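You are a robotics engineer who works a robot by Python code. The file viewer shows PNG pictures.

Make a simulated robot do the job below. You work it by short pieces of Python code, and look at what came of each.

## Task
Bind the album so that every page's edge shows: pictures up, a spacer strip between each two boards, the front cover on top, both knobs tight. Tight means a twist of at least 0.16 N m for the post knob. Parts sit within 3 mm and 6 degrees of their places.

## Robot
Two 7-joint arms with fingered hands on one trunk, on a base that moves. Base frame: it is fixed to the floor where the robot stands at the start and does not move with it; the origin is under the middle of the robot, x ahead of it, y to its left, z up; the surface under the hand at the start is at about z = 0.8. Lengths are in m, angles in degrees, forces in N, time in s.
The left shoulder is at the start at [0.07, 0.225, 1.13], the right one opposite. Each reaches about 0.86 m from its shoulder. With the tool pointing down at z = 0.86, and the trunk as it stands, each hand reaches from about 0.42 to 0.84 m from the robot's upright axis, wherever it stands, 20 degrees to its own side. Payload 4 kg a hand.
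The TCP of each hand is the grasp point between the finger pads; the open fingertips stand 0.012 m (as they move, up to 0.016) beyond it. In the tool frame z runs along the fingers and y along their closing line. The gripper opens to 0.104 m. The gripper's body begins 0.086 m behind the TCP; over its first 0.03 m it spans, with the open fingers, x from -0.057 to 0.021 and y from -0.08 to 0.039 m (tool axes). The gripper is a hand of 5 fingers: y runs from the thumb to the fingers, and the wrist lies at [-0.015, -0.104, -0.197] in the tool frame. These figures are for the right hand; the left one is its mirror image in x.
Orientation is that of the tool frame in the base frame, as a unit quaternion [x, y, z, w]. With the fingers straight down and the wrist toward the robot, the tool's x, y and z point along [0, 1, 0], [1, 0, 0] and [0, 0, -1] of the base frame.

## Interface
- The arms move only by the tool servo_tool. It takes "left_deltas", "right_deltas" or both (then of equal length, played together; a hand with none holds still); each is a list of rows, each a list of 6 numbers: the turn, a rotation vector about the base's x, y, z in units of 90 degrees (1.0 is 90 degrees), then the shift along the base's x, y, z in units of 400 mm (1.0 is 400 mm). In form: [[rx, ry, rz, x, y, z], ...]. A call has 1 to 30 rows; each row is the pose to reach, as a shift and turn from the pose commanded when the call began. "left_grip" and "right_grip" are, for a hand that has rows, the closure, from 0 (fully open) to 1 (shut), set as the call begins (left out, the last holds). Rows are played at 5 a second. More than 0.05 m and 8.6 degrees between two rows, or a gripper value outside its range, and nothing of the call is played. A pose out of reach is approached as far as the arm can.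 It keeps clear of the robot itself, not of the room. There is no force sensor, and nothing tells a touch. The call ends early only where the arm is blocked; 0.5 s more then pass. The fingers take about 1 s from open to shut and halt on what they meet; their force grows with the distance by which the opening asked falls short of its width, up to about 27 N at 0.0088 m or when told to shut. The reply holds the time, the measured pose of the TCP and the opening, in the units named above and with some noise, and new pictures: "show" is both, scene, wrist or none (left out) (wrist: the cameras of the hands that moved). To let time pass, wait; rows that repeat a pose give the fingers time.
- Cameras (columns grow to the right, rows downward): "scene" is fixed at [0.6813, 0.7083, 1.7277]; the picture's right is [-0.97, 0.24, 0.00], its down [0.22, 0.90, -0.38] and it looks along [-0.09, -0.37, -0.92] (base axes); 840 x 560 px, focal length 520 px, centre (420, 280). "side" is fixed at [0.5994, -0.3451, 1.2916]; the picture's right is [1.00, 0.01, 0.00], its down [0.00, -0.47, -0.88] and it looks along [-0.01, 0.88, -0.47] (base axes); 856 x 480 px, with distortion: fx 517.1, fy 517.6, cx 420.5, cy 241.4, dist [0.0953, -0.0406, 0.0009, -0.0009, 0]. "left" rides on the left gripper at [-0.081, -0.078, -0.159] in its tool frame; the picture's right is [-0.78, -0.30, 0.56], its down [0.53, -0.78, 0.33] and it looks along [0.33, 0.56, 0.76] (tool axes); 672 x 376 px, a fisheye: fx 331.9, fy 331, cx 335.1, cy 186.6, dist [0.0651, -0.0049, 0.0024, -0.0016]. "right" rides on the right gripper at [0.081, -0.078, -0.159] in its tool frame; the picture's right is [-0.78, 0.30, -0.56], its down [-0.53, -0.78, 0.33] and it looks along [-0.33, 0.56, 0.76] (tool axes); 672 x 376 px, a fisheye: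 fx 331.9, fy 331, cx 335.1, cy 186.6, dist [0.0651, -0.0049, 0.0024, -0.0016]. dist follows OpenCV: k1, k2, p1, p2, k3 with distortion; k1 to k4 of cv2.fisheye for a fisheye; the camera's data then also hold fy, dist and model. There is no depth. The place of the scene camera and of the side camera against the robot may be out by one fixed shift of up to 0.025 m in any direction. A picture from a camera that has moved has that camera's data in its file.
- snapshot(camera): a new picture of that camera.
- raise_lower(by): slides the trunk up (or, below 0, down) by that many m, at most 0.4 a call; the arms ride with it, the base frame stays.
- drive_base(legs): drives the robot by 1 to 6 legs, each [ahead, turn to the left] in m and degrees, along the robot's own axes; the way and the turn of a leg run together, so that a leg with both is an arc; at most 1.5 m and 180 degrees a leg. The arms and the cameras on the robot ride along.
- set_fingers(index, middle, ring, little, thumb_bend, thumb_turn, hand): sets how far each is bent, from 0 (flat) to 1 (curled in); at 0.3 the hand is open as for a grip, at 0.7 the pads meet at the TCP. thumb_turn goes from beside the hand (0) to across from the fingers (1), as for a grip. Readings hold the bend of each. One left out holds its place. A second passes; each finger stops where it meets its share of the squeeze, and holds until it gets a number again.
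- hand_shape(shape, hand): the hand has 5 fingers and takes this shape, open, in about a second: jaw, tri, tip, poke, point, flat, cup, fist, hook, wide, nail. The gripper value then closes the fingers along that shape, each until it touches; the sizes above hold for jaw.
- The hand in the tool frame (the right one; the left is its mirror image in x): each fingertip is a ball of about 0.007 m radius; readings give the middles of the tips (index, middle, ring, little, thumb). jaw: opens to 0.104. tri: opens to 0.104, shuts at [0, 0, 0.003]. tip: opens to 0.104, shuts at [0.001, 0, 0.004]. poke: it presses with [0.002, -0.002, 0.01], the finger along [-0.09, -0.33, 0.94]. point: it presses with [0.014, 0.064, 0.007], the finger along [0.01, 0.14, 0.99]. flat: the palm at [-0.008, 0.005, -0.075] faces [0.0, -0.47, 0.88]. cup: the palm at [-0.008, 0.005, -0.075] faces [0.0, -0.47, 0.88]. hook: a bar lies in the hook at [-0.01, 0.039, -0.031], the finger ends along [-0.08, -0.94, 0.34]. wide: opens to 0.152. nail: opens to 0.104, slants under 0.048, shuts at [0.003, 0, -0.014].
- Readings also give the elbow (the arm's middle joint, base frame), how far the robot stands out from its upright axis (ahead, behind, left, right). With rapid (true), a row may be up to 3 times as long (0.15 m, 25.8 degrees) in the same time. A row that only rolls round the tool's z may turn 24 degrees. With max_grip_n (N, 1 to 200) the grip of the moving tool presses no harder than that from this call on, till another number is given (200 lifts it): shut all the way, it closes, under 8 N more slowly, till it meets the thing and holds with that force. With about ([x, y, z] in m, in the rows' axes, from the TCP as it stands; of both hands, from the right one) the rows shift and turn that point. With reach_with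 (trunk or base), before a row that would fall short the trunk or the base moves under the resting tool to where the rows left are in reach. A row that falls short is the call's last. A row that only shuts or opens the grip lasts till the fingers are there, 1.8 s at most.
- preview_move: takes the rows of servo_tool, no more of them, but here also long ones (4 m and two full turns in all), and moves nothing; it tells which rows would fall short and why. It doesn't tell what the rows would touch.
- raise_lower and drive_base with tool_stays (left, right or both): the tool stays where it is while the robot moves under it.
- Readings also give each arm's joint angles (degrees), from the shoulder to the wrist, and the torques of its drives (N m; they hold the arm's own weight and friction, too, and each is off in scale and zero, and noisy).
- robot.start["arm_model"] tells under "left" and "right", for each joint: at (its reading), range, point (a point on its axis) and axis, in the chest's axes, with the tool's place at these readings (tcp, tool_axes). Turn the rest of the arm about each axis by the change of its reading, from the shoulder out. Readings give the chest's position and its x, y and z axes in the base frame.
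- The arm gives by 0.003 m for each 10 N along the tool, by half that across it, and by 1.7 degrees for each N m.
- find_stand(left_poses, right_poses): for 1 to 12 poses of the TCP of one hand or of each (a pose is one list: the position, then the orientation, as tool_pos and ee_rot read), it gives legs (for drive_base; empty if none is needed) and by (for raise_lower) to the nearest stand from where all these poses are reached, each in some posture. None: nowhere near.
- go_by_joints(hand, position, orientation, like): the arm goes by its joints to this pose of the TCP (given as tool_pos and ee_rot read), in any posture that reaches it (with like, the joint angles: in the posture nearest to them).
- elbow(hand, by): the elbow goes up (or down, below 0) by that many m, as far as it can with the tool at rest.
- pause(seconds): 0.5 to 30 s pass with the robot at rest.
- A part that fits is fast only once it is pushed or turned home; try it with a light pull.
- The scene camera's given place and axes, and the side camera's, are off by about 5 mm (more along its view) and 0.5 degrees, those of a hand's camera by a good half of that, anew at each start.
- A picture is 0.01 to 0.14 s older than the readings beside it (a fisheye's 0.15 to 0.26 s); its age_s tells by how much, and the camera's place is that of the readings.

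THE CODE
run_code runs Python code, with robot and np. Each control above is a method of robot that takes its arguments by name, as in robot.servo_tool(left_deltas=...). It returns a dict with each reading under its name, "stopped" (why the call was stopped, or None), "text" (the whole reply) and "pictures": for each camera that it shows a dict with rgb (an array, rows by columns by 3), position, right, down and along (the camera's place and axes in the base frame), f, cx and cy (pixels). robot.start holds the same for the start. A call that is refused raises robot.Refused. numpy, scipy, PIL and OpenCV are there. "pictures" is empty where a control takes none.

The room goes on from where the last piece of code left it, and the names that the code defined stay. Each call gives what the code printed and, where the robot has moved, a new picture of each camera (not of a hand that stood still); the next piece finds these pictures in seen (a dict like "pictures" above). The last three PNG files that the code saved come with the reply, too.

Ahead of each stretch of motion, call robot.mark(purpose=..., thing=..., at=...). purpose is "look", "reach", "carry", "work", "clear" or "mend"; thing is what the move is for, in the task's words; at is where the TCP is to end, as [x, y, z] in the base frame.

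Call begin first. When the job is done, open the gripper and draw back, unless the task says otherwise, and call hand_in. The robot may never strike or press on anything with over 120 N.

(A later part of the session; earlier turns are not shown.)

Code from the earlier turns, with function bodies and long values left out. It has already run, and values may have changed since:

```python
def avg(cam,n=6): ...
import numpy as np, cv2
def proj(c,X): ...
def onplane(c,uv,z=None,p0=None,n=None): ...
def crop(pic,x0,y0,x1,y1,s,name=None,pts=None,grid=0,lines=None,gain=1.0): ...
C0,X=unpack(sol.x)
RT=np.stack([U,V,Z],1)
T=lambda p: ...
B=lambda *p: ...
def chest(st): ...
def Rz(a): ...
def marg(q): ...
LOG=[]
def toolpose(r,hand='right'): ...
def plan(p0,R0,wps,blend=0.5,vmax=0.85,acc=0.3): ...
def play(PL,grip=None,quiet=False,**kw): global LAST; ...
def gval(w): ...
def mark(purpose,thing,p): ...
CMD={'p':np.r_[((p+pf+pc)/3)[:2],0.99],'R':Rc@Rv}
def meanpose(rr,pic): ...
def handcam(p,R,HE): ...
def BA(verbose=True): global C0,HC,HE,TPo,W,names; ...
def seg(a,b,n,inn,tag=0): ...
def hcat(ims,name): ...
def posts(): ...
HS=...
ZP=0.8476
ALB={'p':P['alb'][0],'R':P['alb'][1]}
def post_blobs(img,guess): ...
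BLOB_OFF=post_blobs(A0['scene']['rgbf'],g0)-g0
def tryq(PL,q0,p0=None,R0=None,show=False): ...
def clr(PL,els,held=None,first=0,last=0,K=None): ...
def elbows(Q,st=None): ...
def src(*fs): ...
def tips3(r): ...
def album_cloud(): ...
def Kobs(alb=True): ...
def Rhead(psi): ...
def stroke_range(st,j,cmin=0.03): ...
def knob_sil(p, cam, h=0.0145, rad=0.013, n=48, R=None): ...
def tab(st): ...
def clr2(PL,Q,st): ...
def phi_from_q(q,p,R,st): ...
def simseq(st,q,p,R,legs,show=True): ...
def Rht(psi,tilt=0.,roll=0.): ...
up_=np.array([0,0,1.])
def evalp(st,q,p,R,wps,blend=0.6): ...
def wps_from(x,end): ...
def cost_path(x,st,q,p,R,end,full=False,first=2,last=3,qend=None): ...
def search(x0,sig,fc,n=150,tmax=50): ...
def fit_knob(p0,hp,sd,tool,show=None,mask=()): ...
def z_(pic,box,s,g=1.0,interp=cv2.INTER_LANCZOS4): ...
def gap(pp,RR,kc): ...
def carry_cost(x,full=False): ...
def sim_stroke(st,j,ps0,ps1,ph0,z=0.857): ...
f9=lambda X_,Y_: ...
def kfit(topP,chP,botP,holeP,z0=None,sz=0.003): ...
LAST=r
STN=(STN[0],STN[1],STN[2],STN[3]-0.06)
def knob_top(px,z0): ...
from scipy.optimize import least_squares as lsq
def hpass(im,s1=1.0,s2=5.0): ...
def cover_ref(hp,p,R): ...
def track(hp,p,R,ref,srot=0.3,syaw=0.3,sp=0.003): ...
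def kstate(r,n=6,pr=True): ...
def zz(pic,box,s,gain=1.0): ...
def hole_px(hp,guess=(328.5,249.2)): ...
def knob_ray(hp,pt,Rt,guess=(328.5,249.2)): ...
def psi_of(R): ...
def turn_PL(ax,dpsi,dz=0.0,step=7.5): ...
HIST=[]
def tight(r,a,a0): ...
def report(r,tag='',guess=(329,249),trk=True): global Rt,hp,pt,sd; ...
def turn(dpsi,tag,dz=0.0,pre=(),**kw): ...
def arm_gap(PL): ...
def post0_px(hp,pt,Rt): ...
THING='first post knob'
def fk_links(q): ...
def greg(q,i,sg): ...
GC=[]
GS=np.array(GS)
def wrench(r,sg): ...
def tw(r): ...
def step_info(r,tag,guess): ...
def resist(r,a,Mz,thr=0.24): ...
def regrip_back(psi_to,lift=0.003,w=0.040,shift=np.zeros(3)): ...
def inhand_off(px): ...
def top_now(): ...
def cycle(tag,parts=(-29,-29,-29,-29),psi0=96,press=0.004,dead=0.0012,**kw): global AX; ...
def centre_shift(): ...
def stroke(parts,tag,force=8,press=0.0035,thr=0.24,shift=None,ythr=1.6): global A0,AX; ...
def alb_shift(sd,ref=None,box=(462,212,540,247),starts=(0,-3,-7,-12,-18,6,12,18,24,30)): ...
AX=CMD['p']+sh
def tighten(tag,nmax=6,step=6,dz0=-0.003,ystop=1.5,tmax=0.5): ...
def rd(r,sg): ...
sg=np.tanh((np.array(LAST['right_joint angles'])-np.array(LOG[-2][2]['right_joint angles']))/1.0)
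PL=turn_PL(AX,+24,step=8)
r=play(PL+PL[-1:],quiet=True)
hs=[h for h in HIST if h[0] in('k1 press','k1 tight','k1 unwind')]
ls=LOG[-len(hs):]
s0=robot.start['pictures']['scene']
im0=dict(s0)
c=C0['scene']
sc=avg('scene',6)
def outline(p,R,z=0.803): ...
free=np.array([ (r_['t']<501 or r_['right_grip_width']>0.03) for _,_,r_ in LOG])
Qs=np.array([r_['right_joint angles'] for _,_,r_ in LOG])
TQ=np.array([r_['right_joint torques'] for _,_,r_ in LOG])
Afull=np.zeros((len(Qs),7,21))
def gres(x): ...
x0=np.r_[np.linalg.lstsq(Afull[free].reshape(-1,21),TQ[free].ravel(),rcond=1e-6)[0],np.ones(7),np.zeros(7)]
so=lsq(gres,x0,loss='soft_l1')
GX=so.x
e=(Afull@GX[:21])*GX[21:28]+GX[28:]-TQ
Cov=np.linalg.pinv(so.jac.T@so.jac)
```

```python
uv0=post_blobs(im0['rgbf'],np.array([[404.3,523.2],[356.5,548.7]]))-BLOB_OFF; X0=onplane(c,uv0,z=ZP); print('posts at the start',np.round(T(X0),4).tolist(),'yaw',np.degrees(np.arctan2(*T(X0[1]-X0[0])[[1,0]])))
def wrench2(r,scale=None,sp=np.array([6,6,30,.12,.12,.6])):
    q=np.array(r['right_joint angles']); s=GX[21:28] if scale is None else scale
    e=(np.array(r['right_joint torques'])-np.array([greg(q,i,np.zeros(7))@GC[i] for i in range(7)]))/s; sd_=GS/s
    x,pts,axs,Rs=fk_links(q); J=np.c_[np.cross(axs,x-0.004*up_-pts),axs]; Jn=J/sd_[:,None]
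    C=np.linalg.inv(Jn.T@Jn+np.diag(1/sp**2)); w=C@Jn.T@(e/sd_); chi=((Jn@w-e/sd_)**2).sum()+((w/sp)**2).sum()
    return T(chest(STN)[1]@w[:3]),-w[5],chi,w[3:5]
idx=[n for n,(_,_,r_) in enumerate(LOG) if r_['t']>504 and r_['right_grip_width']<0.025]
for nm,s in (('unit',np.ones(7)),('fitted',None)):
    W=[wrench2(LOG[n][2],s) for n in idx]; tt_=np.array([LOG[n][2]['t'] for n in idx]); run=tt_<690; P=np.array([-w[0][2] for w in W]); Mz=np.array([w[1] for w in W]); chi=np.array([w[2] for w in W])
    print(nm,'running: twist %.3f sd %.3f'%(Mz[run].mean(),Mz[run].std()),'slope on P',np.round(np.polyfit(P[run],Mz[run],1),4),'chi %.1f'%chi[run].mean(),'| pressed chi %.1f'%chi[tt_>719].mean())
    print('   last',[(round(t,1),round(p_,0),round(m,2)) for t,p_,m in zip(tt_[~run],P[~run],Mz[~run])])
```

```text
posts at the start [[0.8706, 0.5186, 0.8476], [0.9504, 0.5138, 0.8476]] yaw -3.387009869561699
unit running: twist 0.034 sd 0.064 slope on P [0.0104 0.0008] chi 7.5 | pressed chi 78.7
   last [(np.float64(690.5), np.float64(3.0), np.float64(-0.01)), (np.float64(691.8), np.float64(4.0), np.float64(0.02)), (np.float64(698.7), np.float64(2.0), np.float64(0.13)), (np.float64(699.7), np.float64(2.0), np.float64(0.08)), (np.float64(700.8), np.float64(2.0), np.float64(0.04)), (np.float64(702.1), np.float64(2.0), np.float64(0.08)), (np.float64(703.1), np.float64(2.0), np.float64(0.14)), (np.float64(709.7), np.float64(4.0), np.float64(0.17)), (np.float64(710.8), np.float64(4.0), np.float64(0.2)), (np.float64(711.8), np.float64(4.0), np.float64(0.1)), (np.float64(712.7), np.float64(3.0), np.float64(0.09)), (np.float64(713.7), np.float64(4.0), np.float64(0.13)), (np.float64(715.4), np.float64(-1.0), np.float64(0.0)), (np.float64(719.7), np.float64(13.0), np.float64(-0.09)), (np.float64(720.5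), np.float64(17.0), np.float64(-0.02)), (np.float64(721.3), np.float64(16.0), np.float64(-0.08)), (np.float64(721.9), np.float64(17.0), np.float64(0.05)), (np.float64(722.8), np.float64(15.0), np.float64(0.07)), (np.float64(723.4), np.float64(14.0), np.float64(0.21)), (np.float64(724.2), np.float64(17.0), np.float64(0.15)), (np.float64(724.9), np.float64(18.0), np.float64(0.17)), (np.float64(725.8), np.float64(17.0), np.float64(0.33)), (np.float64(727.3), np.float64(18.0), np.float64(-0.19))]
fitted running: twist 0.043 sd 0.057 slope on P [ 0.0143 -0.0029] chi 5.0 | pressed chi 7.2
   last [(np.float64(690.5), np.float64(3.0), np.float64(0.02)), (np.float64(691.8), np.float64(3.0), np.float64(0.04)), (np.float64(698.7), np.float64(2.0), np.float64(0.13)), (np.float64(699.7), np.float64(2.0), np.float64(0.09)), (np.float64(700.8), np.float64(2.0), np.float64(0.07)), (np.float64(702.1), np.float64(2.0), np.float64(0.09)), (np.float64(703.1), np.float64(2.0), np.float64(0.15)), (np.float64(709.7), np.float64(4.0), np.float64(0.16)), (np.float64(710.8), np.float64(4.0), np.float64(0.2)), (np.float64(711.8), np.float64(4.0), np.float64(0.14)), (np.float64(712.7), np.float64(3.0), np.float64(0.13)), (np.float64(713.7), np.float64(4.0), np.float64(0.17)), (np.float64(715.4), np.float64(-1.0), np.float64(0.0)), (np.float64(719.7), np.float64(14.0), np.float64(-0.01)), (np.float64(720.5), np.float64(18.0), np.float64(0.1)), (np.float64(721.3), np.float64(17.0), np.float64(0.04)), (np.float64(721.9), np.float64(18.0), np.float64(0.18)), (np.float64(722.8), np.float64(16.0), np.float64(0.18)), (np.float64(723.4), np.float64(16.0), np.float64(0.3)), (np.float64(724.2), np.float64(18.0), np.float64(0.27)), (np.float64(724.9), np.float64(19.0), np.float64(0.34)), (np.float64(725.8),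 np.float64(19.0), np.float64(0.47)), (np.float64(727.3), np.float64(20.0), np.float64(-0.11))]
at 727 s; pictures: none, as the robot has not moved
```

```python
from scipy.optimize import minimize
def rot2(a): a=np.radians(a); return np.array([[np.cos(a),-np.sin(a)],[np.sin(a),np.cos(a)]])
def drag_sim(m0,th0,m1,th1,pd,C,P=4.,W=3.,n=30):
    A_=np.c_[np.ones(len(C)),C]; b=np.r_[W+P,W*np.array([0,-0.068])+P*pd]; N=A_@np.linalg.solve(A_.T@A_,b); N=np.clip(N,0,None)
    m,th=np.array(m0),th0
    for i in range(n):
        s=(i+1)/n; tgt=(1-s)*(np.array(m0)+rot2(th0)@pd)+s*(np.array(m1)+rot2(th1)@pd); v=tgt-(m+rot2(th)@pd); rr=(C-pd)@rot2(th).T
        ws=np.linspace(-0.08,0.08,1601); cost=(N*np.hypot(v[0]-ws[:,None]*rr[:,1],v[1]+ws[:,None]*rr[:,0])).sum(1); w=ws[cost.argmin()]
        th+=np.degrees(w); m=tgt-rot2(th)@pd
    return m,th
th0=-38.2; m0=np.array([0.9265,0.528])-rot2(th0)@[0.04,0]; m1=np.array([0.9105,0.5162]); th1=-3.4
C4=np.array([[-.065,.009],[.065,.009],[-.065,-.191],[.065,-.191]]); Cm=np.r_[C4,[[x_,y_] for x_ in (-.065,-.044,-.036,.036,.044,.065) for y_ in (.009,-.009)]]; Cu=np.array([[x_,y_] for x_ in np.linspace(-.06,.06,5) for y_ in np.linspace(0,-.185,8)])
for pd in ((0,-0.115),(0,-0.139),(0,-0.163),(0,-0.186),(0.04,-0.139),(-0.04,-0.139)):
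    print(pd,[ (np.round((lambda o:np.r_[(o[0]-m1)*1000,o[1]])(drag_sim(m0,th0,m1,th1,np.array(pd),C_))).astype(int).tolist()) for C_ in (C4,Cm,Cu)])
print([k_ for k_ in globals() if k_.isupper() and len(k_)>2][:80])
src(album_cloud)
```

```text
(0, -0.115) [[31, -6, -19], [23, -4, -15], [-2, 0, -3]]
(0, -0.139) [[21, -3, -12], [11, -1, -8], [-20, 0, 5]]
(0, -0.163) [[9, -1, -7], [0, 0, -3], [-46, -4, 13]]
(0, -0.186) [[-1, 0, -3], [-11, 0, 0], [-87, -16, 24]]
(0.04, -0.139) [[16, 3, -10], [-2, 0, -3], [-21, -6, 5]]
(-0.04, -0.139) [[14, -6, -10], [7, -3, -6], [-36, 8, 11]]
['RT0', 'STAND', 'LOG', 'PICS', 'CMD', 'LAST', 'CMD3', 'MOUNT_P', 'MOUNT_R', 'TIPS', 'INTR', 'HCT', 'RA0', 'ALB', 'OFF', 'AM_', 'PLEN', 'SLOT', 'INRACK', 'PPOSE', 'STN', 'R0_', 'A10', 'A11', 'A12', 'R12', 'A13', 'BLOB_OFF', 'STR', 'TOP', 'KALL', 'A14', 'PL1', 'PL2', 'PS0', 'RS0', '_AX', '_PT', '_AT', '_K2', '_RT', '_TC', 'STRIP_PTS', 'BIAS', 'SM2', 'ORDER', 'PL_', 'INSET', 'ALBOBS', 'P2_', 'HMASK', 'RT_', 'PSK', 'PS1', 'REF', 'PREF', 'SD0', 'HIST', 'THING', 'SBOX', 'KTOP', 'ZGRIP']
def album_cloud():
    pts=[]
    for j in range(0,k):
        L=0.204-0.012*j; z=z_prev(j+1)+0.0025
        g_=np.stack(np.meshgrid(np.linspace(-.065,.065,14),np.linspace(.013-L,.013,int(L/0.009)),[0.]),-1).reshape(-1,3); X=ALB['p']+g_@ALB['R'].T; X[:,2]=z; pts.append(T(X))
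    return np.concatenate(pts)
at 727 s; pictures: none, as the robot has not moved
```

```python
ALB0=dict(ALB); ALB['p']=np.r_[B(m0[0],m0[1],0)[:2],ALB['p'][2]]; ALB['R']=Rz(th0)@RT; KO=Kobs()
pdA=np.array([0,-0.152]); D0=m0+rot2(th0)@pdA; D1=m1+rot2(th1)@pdA; print(D0,D1)
mark('clear','first post knob',CMD['p']+0.04*up_)
PL=[(a_+0.0145*up_*(i+1)/3,b_) for i,(a_,b_) in enumerate(turn_PL(AX,-6,step=2))]
r=play(PL,quiet=True); F,Mz,_,_=wrench2(r); print('F',np.round(F,1),'twist %.2f'%Mz); tips3(r)
PL=[(CMD['p'],CMD['R'])]+plan(CMD['p'],CMD['R'],[(CMD['p']+0.025*up_,Rz(12)@CMD['R'],0.4)])
r=play(PL,grip=gval(0.042))
PLd=plan(CMD['p'],CMD['R'],[(B(0.90,0.48,0.885),Rhead(60)),(B(D0[0]+0.01,D0[1],0.865),Rhead(103)),(B(D0[0],D0[1],0.828),Rhead(105),0.3)],blend=0.4)
PLe=plan(*PLd[-1],[(B(D1[0],D1[1],0.828),Rhead(105),0.3)])
for Q,e in tryq(PLd+PLe,np.array(r['right_joint angles']))[:2]: print(len(PLd),np.round(Q[len(PLd)-1]),np.round(Q[-1]),marg(Q).min(),Q[:,1].max(),e,{k_:v for k_,v in clr(PLd+PLe,elbows(Q),K=KO).items() if v[0]<0.05})
```

```text
[0.8011 0.4333] [0.9015 0.3645]
F [ 0.9 -0.2  0.9] twist -0.04
tips [[6.8, 12.0, 3.4], [-11.6, 12.8, 2.6], [-8.5, -16.1, 1.7]] roll -2 pitch 3 [0.67, 0.66, 1.0, 1.0, 0.62, 1.0]
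t 730.6 stop None tcp [0.9303 0.5324 0.8775] err mm [ 0.6  1.3 -1.1] deg [-0.1  0.1  0.2] w 0.0429 q [  98.   40. -121.   73.   65.  -52.   77.] elbow [0.684 0.258 1.19 ] chest z 1.1631
18 [  81.   65. -102.   81.  127.  -52.  -73.] [ 77.  56. -98.  45. 137. -71. -94.] 25.540082786585458 65.44991231463833 5.071898673337096e-06 {'hand-posts': (0.02, 4), 'hand-album': (-0.006, 21), 'hand-table': (0.013, 17)}
18 [  81.   65. -102.   81.  127.  -52.  -73.] [ 77.  56. -97.  45. 137. -71. -94.] 25.52912309360984 65.45693346453835 0.0002878558354533214 {'hand-posts': (0.02, 4), 'hand-album': (-0.006, 21), 'hand-table': (0.013, 17)}
at 731 s; pictures: scene, right, side
```

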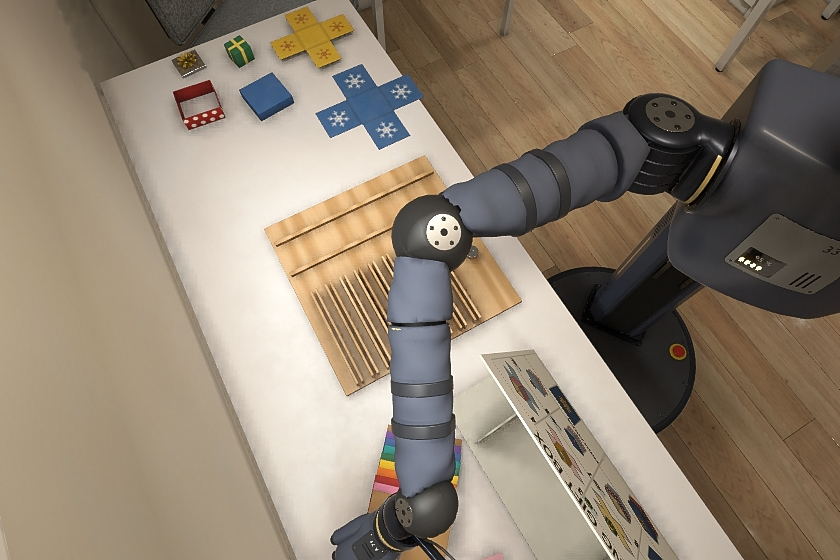

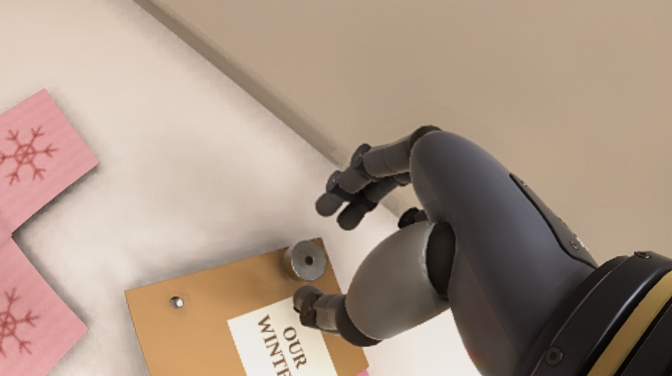

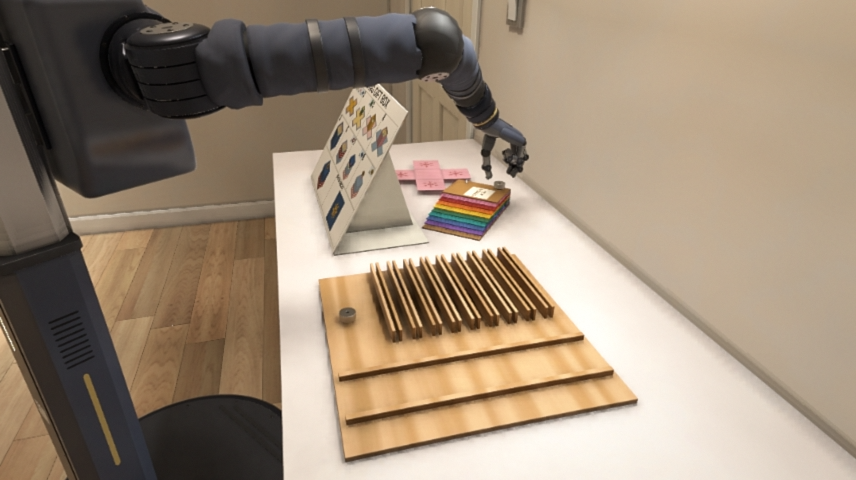

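```python
def alb_model(m,th):
    return np.r_[B(m[0],m[1],0)[:2],0.8028],Rz(th)@RT
def fit_album(m,th,name='a.png',cams=('side','scene'),mask=None):
    # free edge and free-end sides of the back cover, in the fixed cameras
    pics={n:avg(n,6) for n in cams}; p0,R0=alb_model(m,th)
    Ms=np.r_[seg((-.062,-.191,-.001),(.062,-.191,-.001),40,(0,1,0))]; ims=[]
    for n in cams:
        c=C0[n]; st=[np.array([[-.065,-.191+.012*j,.004*j],[.065,-.191+.012*j,.004*j]]) for j in range(10)]
        L=[proj(c,p0+s@R0.T) for s in st]+[proj(c,p0+np.array([[-.065,-.083,.0385],[-.065,.009,.0385],[.065,.009,.0385],[.065,-.083,.0385]])@R0.T)]
        uv=np.concatenate(L); x0,y0=uv.min(0)-12; x1,y1=uv.max(0)+12
        ims.append(crop(pics[n],x0,y0,x1,y1,9 if n=='side' else 5,grid=10 if n=='side' else 20,lines=L,pts=proj(c,p0+np.array([[-.04,0,.046],[.04,0,.051]])@R0.T)))
    hcat(ims,name)
sd=avg('side',8); hp=avg('right',6); p,R=meanpose(LAST,hp)
e=onplane(C0['side'],np.array([[423.3,227.6],[479.0,238.2]]),z=0.802); e=T(e)[:,:2]; th0=np.degrees(np.arctan2(*(e[1]-e[0])[::-1])); m0=e.mean(0)+rot2(th0)@[0,0.191]; print(e,np.linalg.norm(e[1]-e[0]),th0,m0)
kx=T(onplane(handcam(p,R,HE),np.array([hole_px(hp,(309,260))+[.45,0]]),z=0.8536))[0]; print('knob by hand cam',kx)
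th0=np.degrees(np.arctan2(*(kx[:2]-e.mean(0))[::-1])-np.arctan2(0.191,0.04)); m0=kx[:2]-rot2(th0)@[0.04,0]; print(th0,m0,np.linalg.norm(kx[:2]-e.mean(0)))
fit_album(m0,th0)
```

```text
[[0.7275 0.4502]
 [0.8254 0.3765]] 0.12255653434388489 -37.00138172523254 [0.8914 0.5659]
knob by hand cam [0.9295 0.5302 0.8536]
-40.83307813187713 [0.8992 0.5563] 0.19254320264028832
at 731 s; pictures: a.png
```

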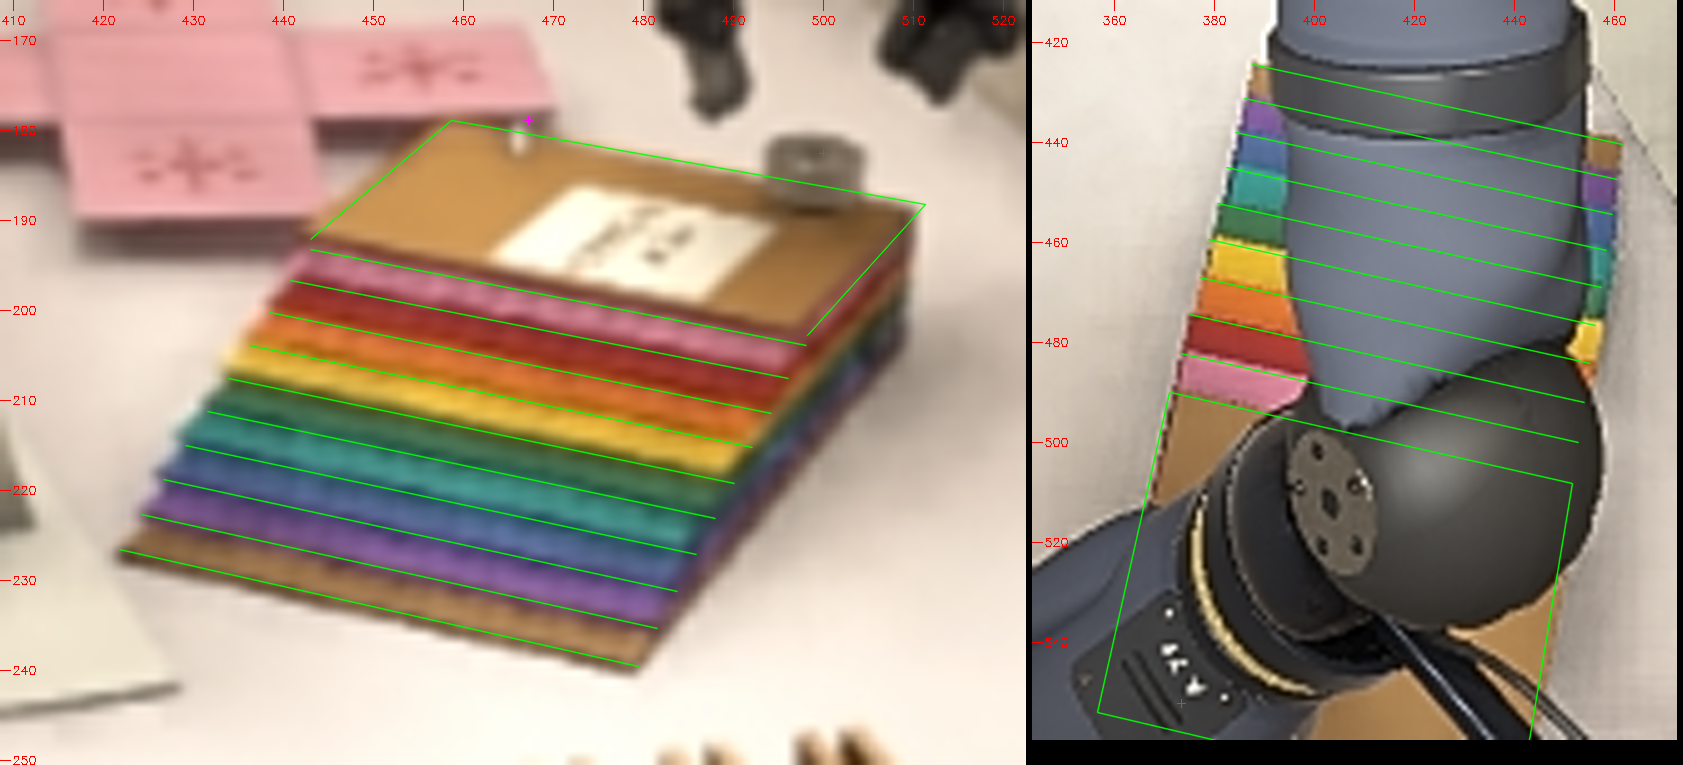

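```python
th0=-40.3; m0=np.array([0.898,0.556]); ALB['p'],ALB['R']=alb_model(m0,th0); KO=Kobs()
pdA=np.array([0,-0.160]); D0=m0+rot2(th0)@pdA; D1=m1+rot2(th1)@pdA; print(D0,D1)
PLd=plan(CMD['p'],CMD['R'],[(B(0.89,0.48,0.885),Rhead(60)),(B(D0[0]+0.004,D0[1],0.862),Rhead(103)),(B(D0[0],D0[1],0.835),Rhead(105),0.4),(B(D0[0],D0[1],0.8235),Rhead(105),0.1)],blend=0.3)
Q,e=tryq(PLd,np.array(LAST['right_joint angles']))[1]; print(len(PLd),np.round(Q[-1]),marg(Q).min(),Q[:,1].max(),{k_:v for k_,v in clr(PLd,elbows(Q),K=KO,last=5).items() if v[0]<0.06})
mark('mend','album',PLd[-1][0])
r=play(PLd,grip=gval(0.002),max_grip_n=12); F,Mz,_,_=wrench2(r); print('F',np.round(F,1)); tips3(r)
```

```text
[0.7945 0.434 ] [0.901  0.3565]
19 [  81.   65. -104.   82.  127.  -50.  -72.] 25.357918685187116 66.57315365738035 {'hand-stand': (0.042, 11), 'hand-posts': (0.019, 3), 'hand-album': (0.018, 11), 'hand-table': (0.05, 13), 'arm-stand': (0.053, 0)}
t 734.7 stop None tcp [0.7935 0.4365 0.8253] err mm [-1.1  2.5  1.8] deg [ 0.2 -0.2 -0.1] w 0.0003 q [  80.   65. -102.   83.  126.  -50.  -71.] elbow [0.645 0.118 1.137] chest z 1.1651
F [-0.1 -1.1 -3.8]
tips [[9.4, 2.5, 4.4], [-10.1, -0.2, 1.8], [-0.8, -4.6, 1.7]] roll 8 pitch 14 [0.71, 0.72, 1.0, 1.0, 0.72, 1.0]
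at 735 s; pictures: scene, right, side
```

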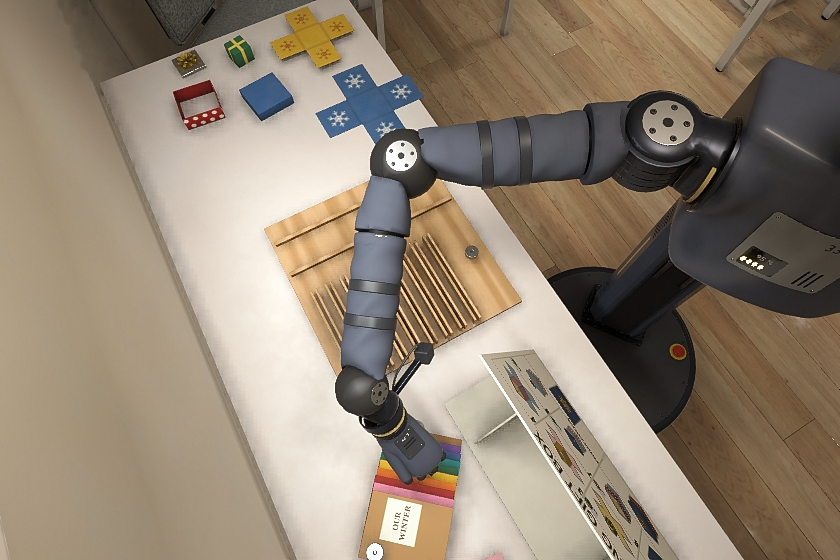

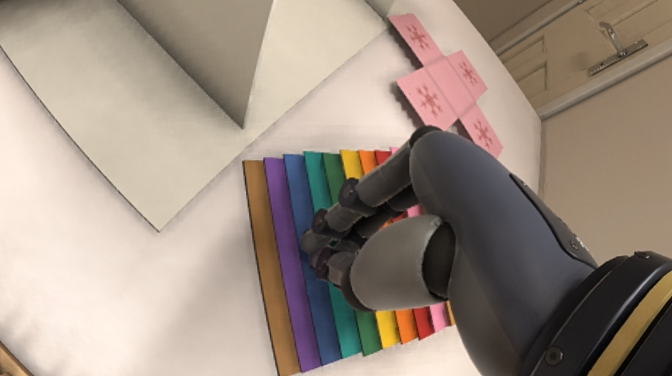

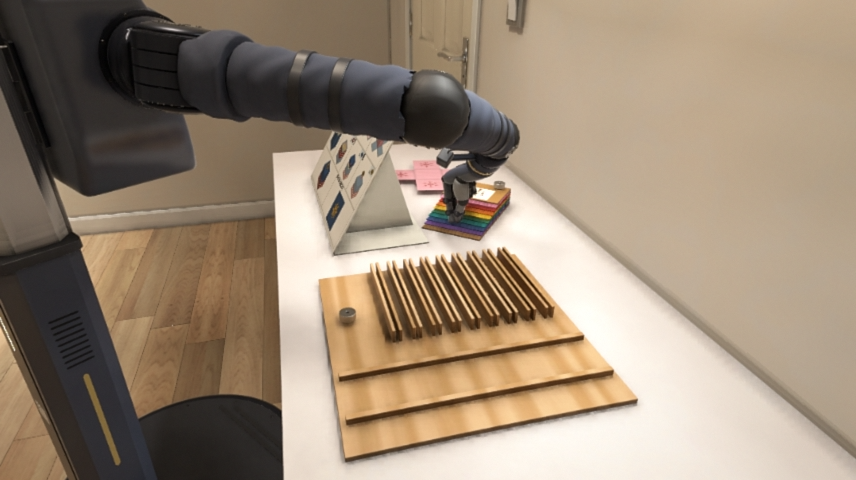

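```python
Dm=D0+0.65*(D1-D0)
mark('mend','album',B(D1[0],D1[1],0.822))
PL=[(CMD['p']-0.0015*up_,CMD['R'])]; PL+=plan(*PL[0],[(B(Dm[0],Dm[1],0.822),Rhead(112),0.22)])
r=play(PL+PL[-1:]); F,Mz,_,_=wrench2(r); print(len(PL),'F',np.round(F,1)); tips3(r)
mp,thp=drag_sim(m0,th0,m0+0.65*(m1-m0),th0+0.65*(th1-th0),np.array([0,-0.152]),Cm); print(mp,thp)
fit_album(mp,thp)
```

```text
t 737.2 stop None tcp [0.8623 0.3861 0.8249] err mm [-1.4  2.5  2.9] deg [ 0.6 -0.2  0.1] w 0.0003 q [ 77.  59. -97.  57. 134. -68. -94.] elbow [0.661 0.15  1.124] chest z 1.164
10 F [ 1.5 -1.2 -4.2]
tips [[9.4, 2.5, 4.4], [-10.1, -0.2, 1.8], [-0.8, -4.6, 1.7]] roll 8 pitch 14 [0.71, 0.72, 1.0, 1.0, 0.72, 1.0]
[0.9077 0.5296] -16.95196984841895
at 737 s; pictures: scene, right, side, a.png
```

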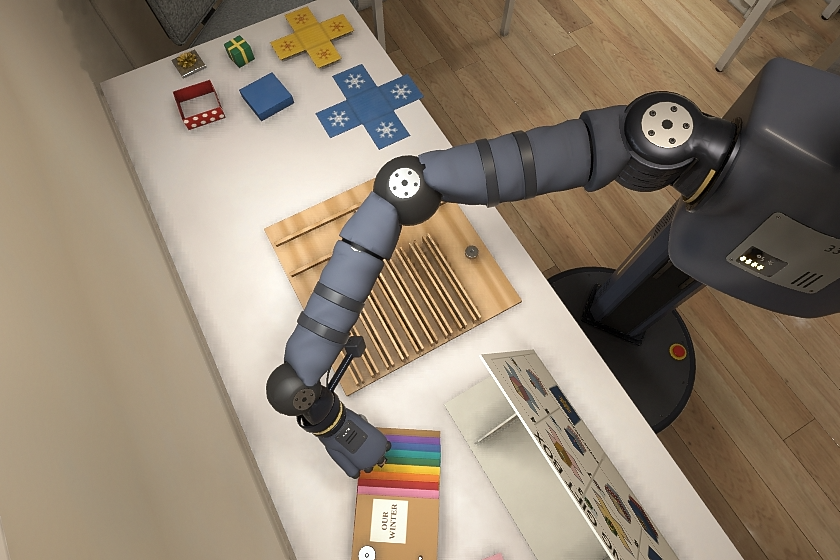

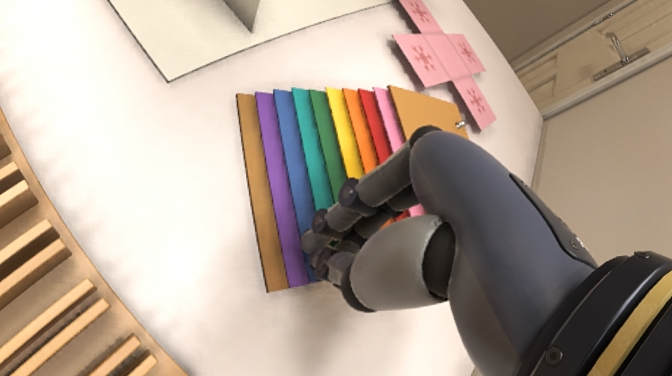

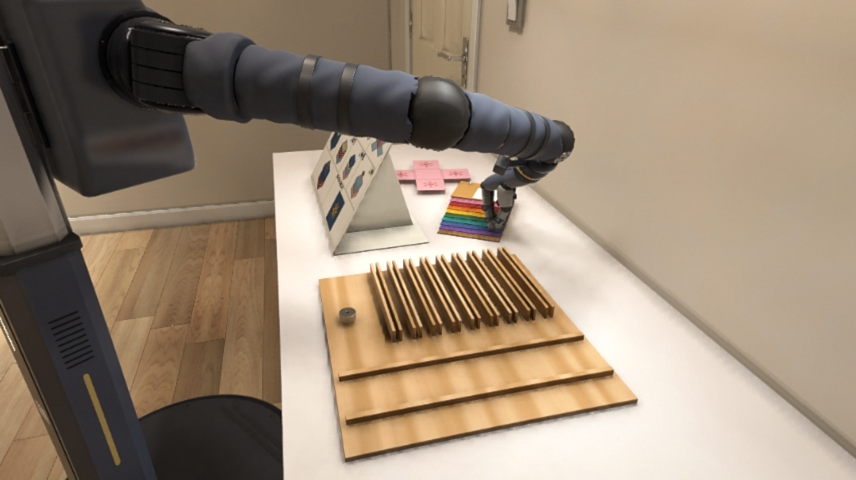

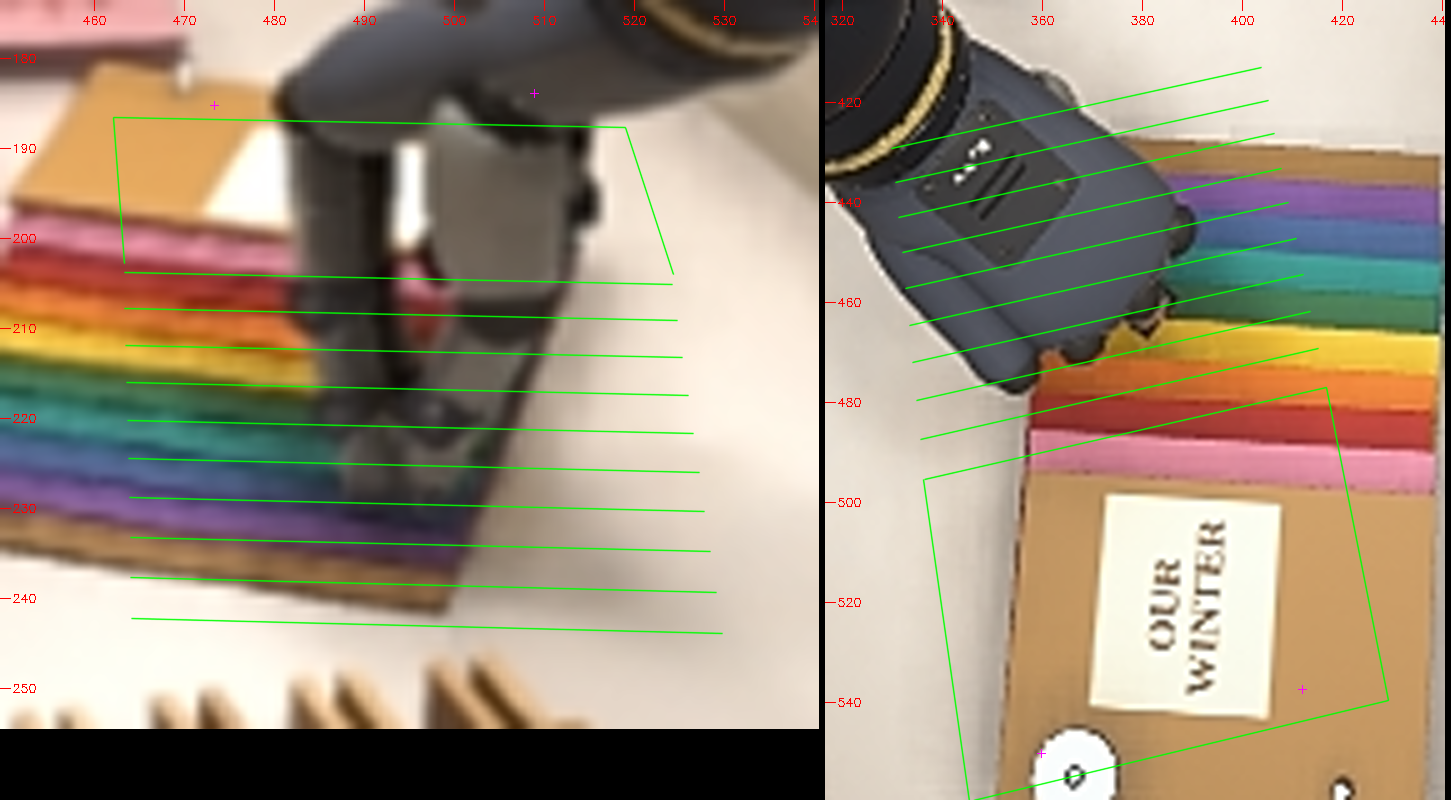

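```python
c=C0['scene']; kx=T(onplane(c,np.array([[366.3,554.7]]),z=0.8536))[0]; e=T(onplane(c,np.array([[439.3,430.8],[378.0,427.8]]),z=0.8028))[:,:2]
th0=np.degrees(np.arctan2(*(e[1]-e[0])[::-1])); m0=kx[:2]-rot2(th0)@[0.04,0]; print(kx,th0,m0,'corner in album',rot2(-th0)@(e[0]-m0))
cen=lambda m,th: m+rot2(th)@[0,-0.091]
for y_ in (-0.125,-0.145,-0.165):
  for tgt in ((m1+[0,0.015],2.),(m1+[0,0.02],0.)):
    pd=np.array([-0.065,y_]); o=[drag_sim(m0,th0,*tgt,pd,C_,P=0.) for C_ in (C4,Cm,Cu)]; v=(tgt[0]+rot2(tgt[1])@pd)-(m0+rot2(th0)@pd)
    print(y_,'push',np.round(v*1000),'heading %.0f'%np.degrees(np.arctan2(v[1],v[0])),[np.round(np.r_[(m-m1)*1000,(cen(m,t)-cen(m1,th1))*1000,t]).astype(int).tolist() for m,t in o])
fit_album(m0,th0)
```

```text
[0.9403 0.5281 0.8536] -31.770611180562273 [0.9063 0.5491] corner in album [-0.0654 -0.19  ]
-0.125 push [ 65. -73.] heading -48 [[13, 8, 12, 8, -4], [6, 12, 10, 12, -1], [-13, 20, 5, 21, 8]]
-0.125 push [ 60. -66.] heading -48 [[14, 12, 9, 12, -7], [7, 16, 7, 16, -3], [-9, 24, 3, 25, 4]]
-0.145 push [ 76. -76.] heading -45 [[11, 10, 13, 10, -2], [3, 14, 10, 13, 1], [-17, 21, 2, 22, 9]]
-0.145 push [ 71. -69.] heading -44 [[12, 14, 10, 14, -5], [5, 18, 7, 18, -2], [-14, 25, 0, 26, 5]]
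-0.165 push [ 87. -79.] heading -42 [[9, 12, 12, 12, -1], [1, 15, 9, 15, 2], [-21, 21, -1, 22, 9]]
-0.165 push [ 81. -72.] heading -41 [[10, 16, 10, 16, -3], [2, 19, 6, 19, -1], [-18, 26, -3, 26, 6]]
at 737 s; pictures: a.png
```

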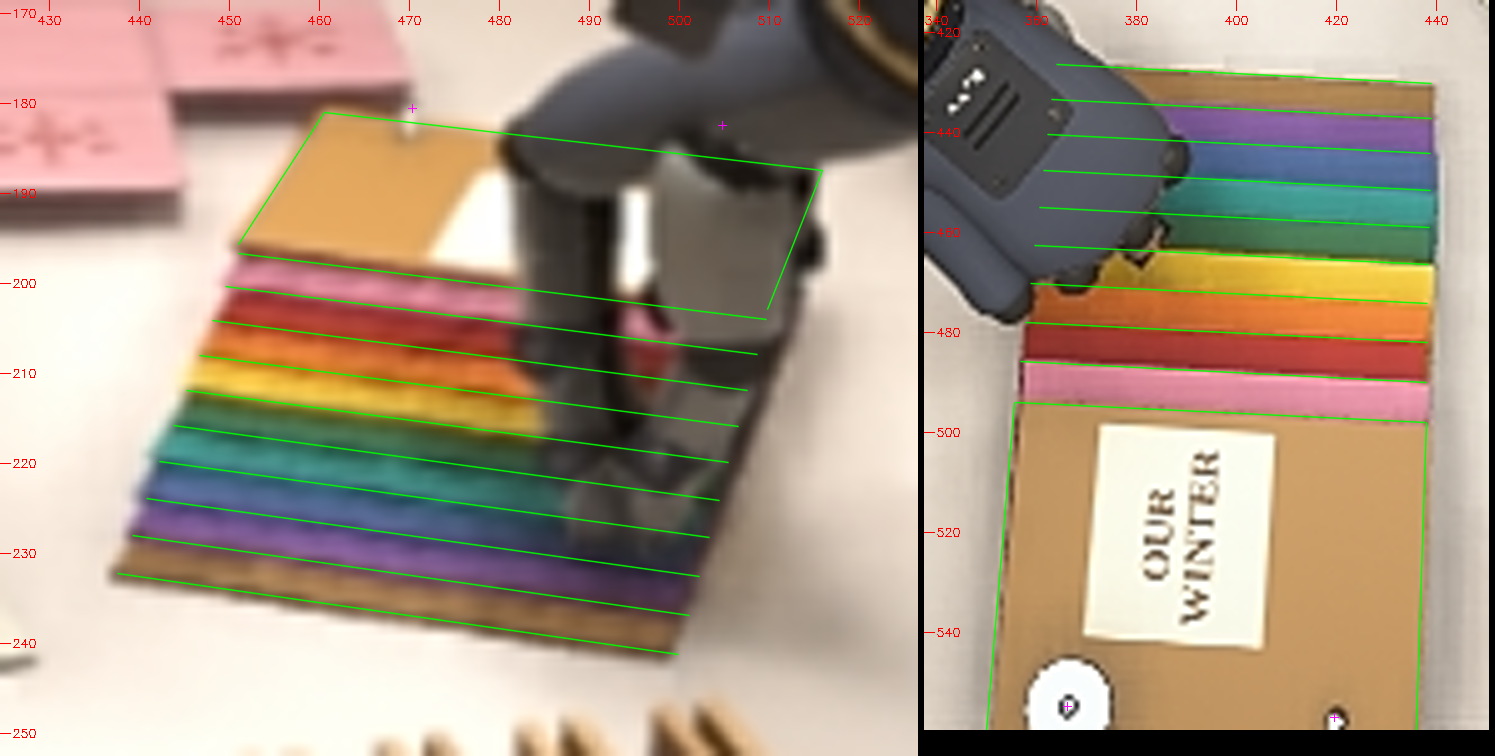

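```python
ALB['p'],ALB['R']=alb_model(m0,th0); KO=Kobs()
HSo=HS.copy(); HS[0,:2]=[.009,.003]; HS[1,:2]=[-.010,.003]; HS[2,:2]=[0,-.006]; HS[3,1]=.019; HS[4,1]=.021; HS[7,1]=-.02
for ps_,y_ in ((115,-0.130),(125,-0.130),(125,-0.145)):
    S0=m0+rot2(th0)@[-0.089,y_]; S1=(m1+[0,0.015])+rot2(0.)@[-0.079,y_]
    PLa=plan(CMD['p'],CMD['R'],[(CMD['p']+0.03*up_,CMD['R'],0.6),(B(S0[0],S0[1],0.856),Rhead(ps_)),(B(S0[0],S0[1],0.817),Rhead(ps_),0.3)],blend=0.25)
    PLb=plan(*PLa[-1],[(B(S1[0],S1[1],0.817),Rhead(ps_-5),0.25)])
    Q,e=tryq(PLa+PLb,np.array(LAST['right_joint angles']))[1]; n=len(PLa)
    print(ps_,y_,np.round(S0,3),np.round(S1,3),n,np.round(Q[n-1]),np.round(Q[-1]),'mm %d q2 %d'%(marg(Q).min(),Q[:,1].max()),{k_:v for k_,v in clr(PLa,elbows(Q[:n]),K=KO,first=3).items() if v[0]<0.06},{k_:v for k_,v in clr(PLb,elbows(Q[n:]),K=KO).items() if v[0]<0.06 and 'album' not in k_})
```

```text
115 -0.13 [0.762 0.485] [0.832 0.401] 9 [  80.   58. -102.   83.  125.  -52.  -73.] [ 77.  63. -99.  69. 132. -61. -86.] mm 30 q2 62 {'hand-stand': (0.035, 5), 'hand-album': (0.004, 8), 'hand-table': (0.002, 8)} {'hand-stand': (0.052, 0), 'hand-table': (0.002, 3)}
125 -0.13 [0.762 0.485] [0.832 0.401] 9 [  79.   55. -100.   78.  127.  -60.  -83.] [ 77.  59. -98.  63. 132. -68. -95.] mm 30 q2 60 {'hand-stand': (0.053, 5), 'hand-album': (0.001, 8), 'hand-table': (0.003, 8)} {'hand-table': (0.002, 3)}
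125 -0.145 [0.754 0.473] [0.832 0.386] 9 [  79.   58. -101.   81.  127.  -59.  -83.] [ 77.  61. -98.  64. 133. -69. -96.] mm 30 q2 61 {'hand-stand': (0.051, 5), 'hand-album': (0.006, 8), 'hand-table': (0.003, 8)} {'hand-table': (0.002, 0)}
at 737 s; pictures: none, as the robot has not moved
```

```python
ps_,y_=122,-0.142
S0=m0+rot2(th0)@[-0.091,y_]; S1=(m1+[0,0.015])+rot2(0.)@[-0.079,y_]; Sm=S0+0.7*(S1-S0)
PLa=plan(CMD['p'],CMD['R'],[(CMD['p']+0.03*up_,CMD['R'],0.6),(B(S0[0],S0[1],0.854),Rhead(ps_)),(B(S0[0],S0[1],0.8195),Rhead(ps_),0.3)],blend=0.2)
PLb=plan(*PLa[-1],[(B(Sm[0],Sm[1],0.8195),Rhead(ps_-3),0.22)])
print({k_:v for k_,v in clr(PLa,elbows(tryq(PLa,np.array(LAST['right_joint angles']))[1][0]),K=KO,first=2).items() if v[0]<0.06})
mark('mend','album',B(S1[0],S1[1],0.8195))
r=play(PLa+PLb+PLb[-1:]); F,Mz,_,_=wrench2(r); print(len(PLa),len(PLb),'F',np.round(F,1)); tips3(r)
mp,thp=drag_sim(m0,th0,m0+0.65*(m1+[0,0.015]-m0),th0+0.65*(0-th0),np.array([-0.065,y_]),Cm,P=0); print(mp,thp)
fit_album(mp,thp)
```

```text
{'hand-stand': (0.046, 6), 'hand-album': (0.008, 8), 'hand-table': (0.005, 8)}
t 741.4 stop None tcp [0.8064 0.4162 0.8193] err mm [-1.9  0.9 -0.2] deg [0.2 0.1 0.4] w 0.0003 q [  81.   61. -103.   72.  133.  -63.  -90.] elbow [0.658 0.137 1.128] chest z 1.1614
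9 9 F [ 0.5 -0.4  0.4]
tips [[9.4, 2.5, 4.4], [-7.9, 1.3, 3.2], [0.7, -5.1, 1.9]] roll 4 pitch 15 [0.71, 0.71, 1.0, 1.0, 0.71, 1.0]
[0.9097 0.537 ] -11.442068609320662
at 741 s; pictures: scene, right, side, a.png
```

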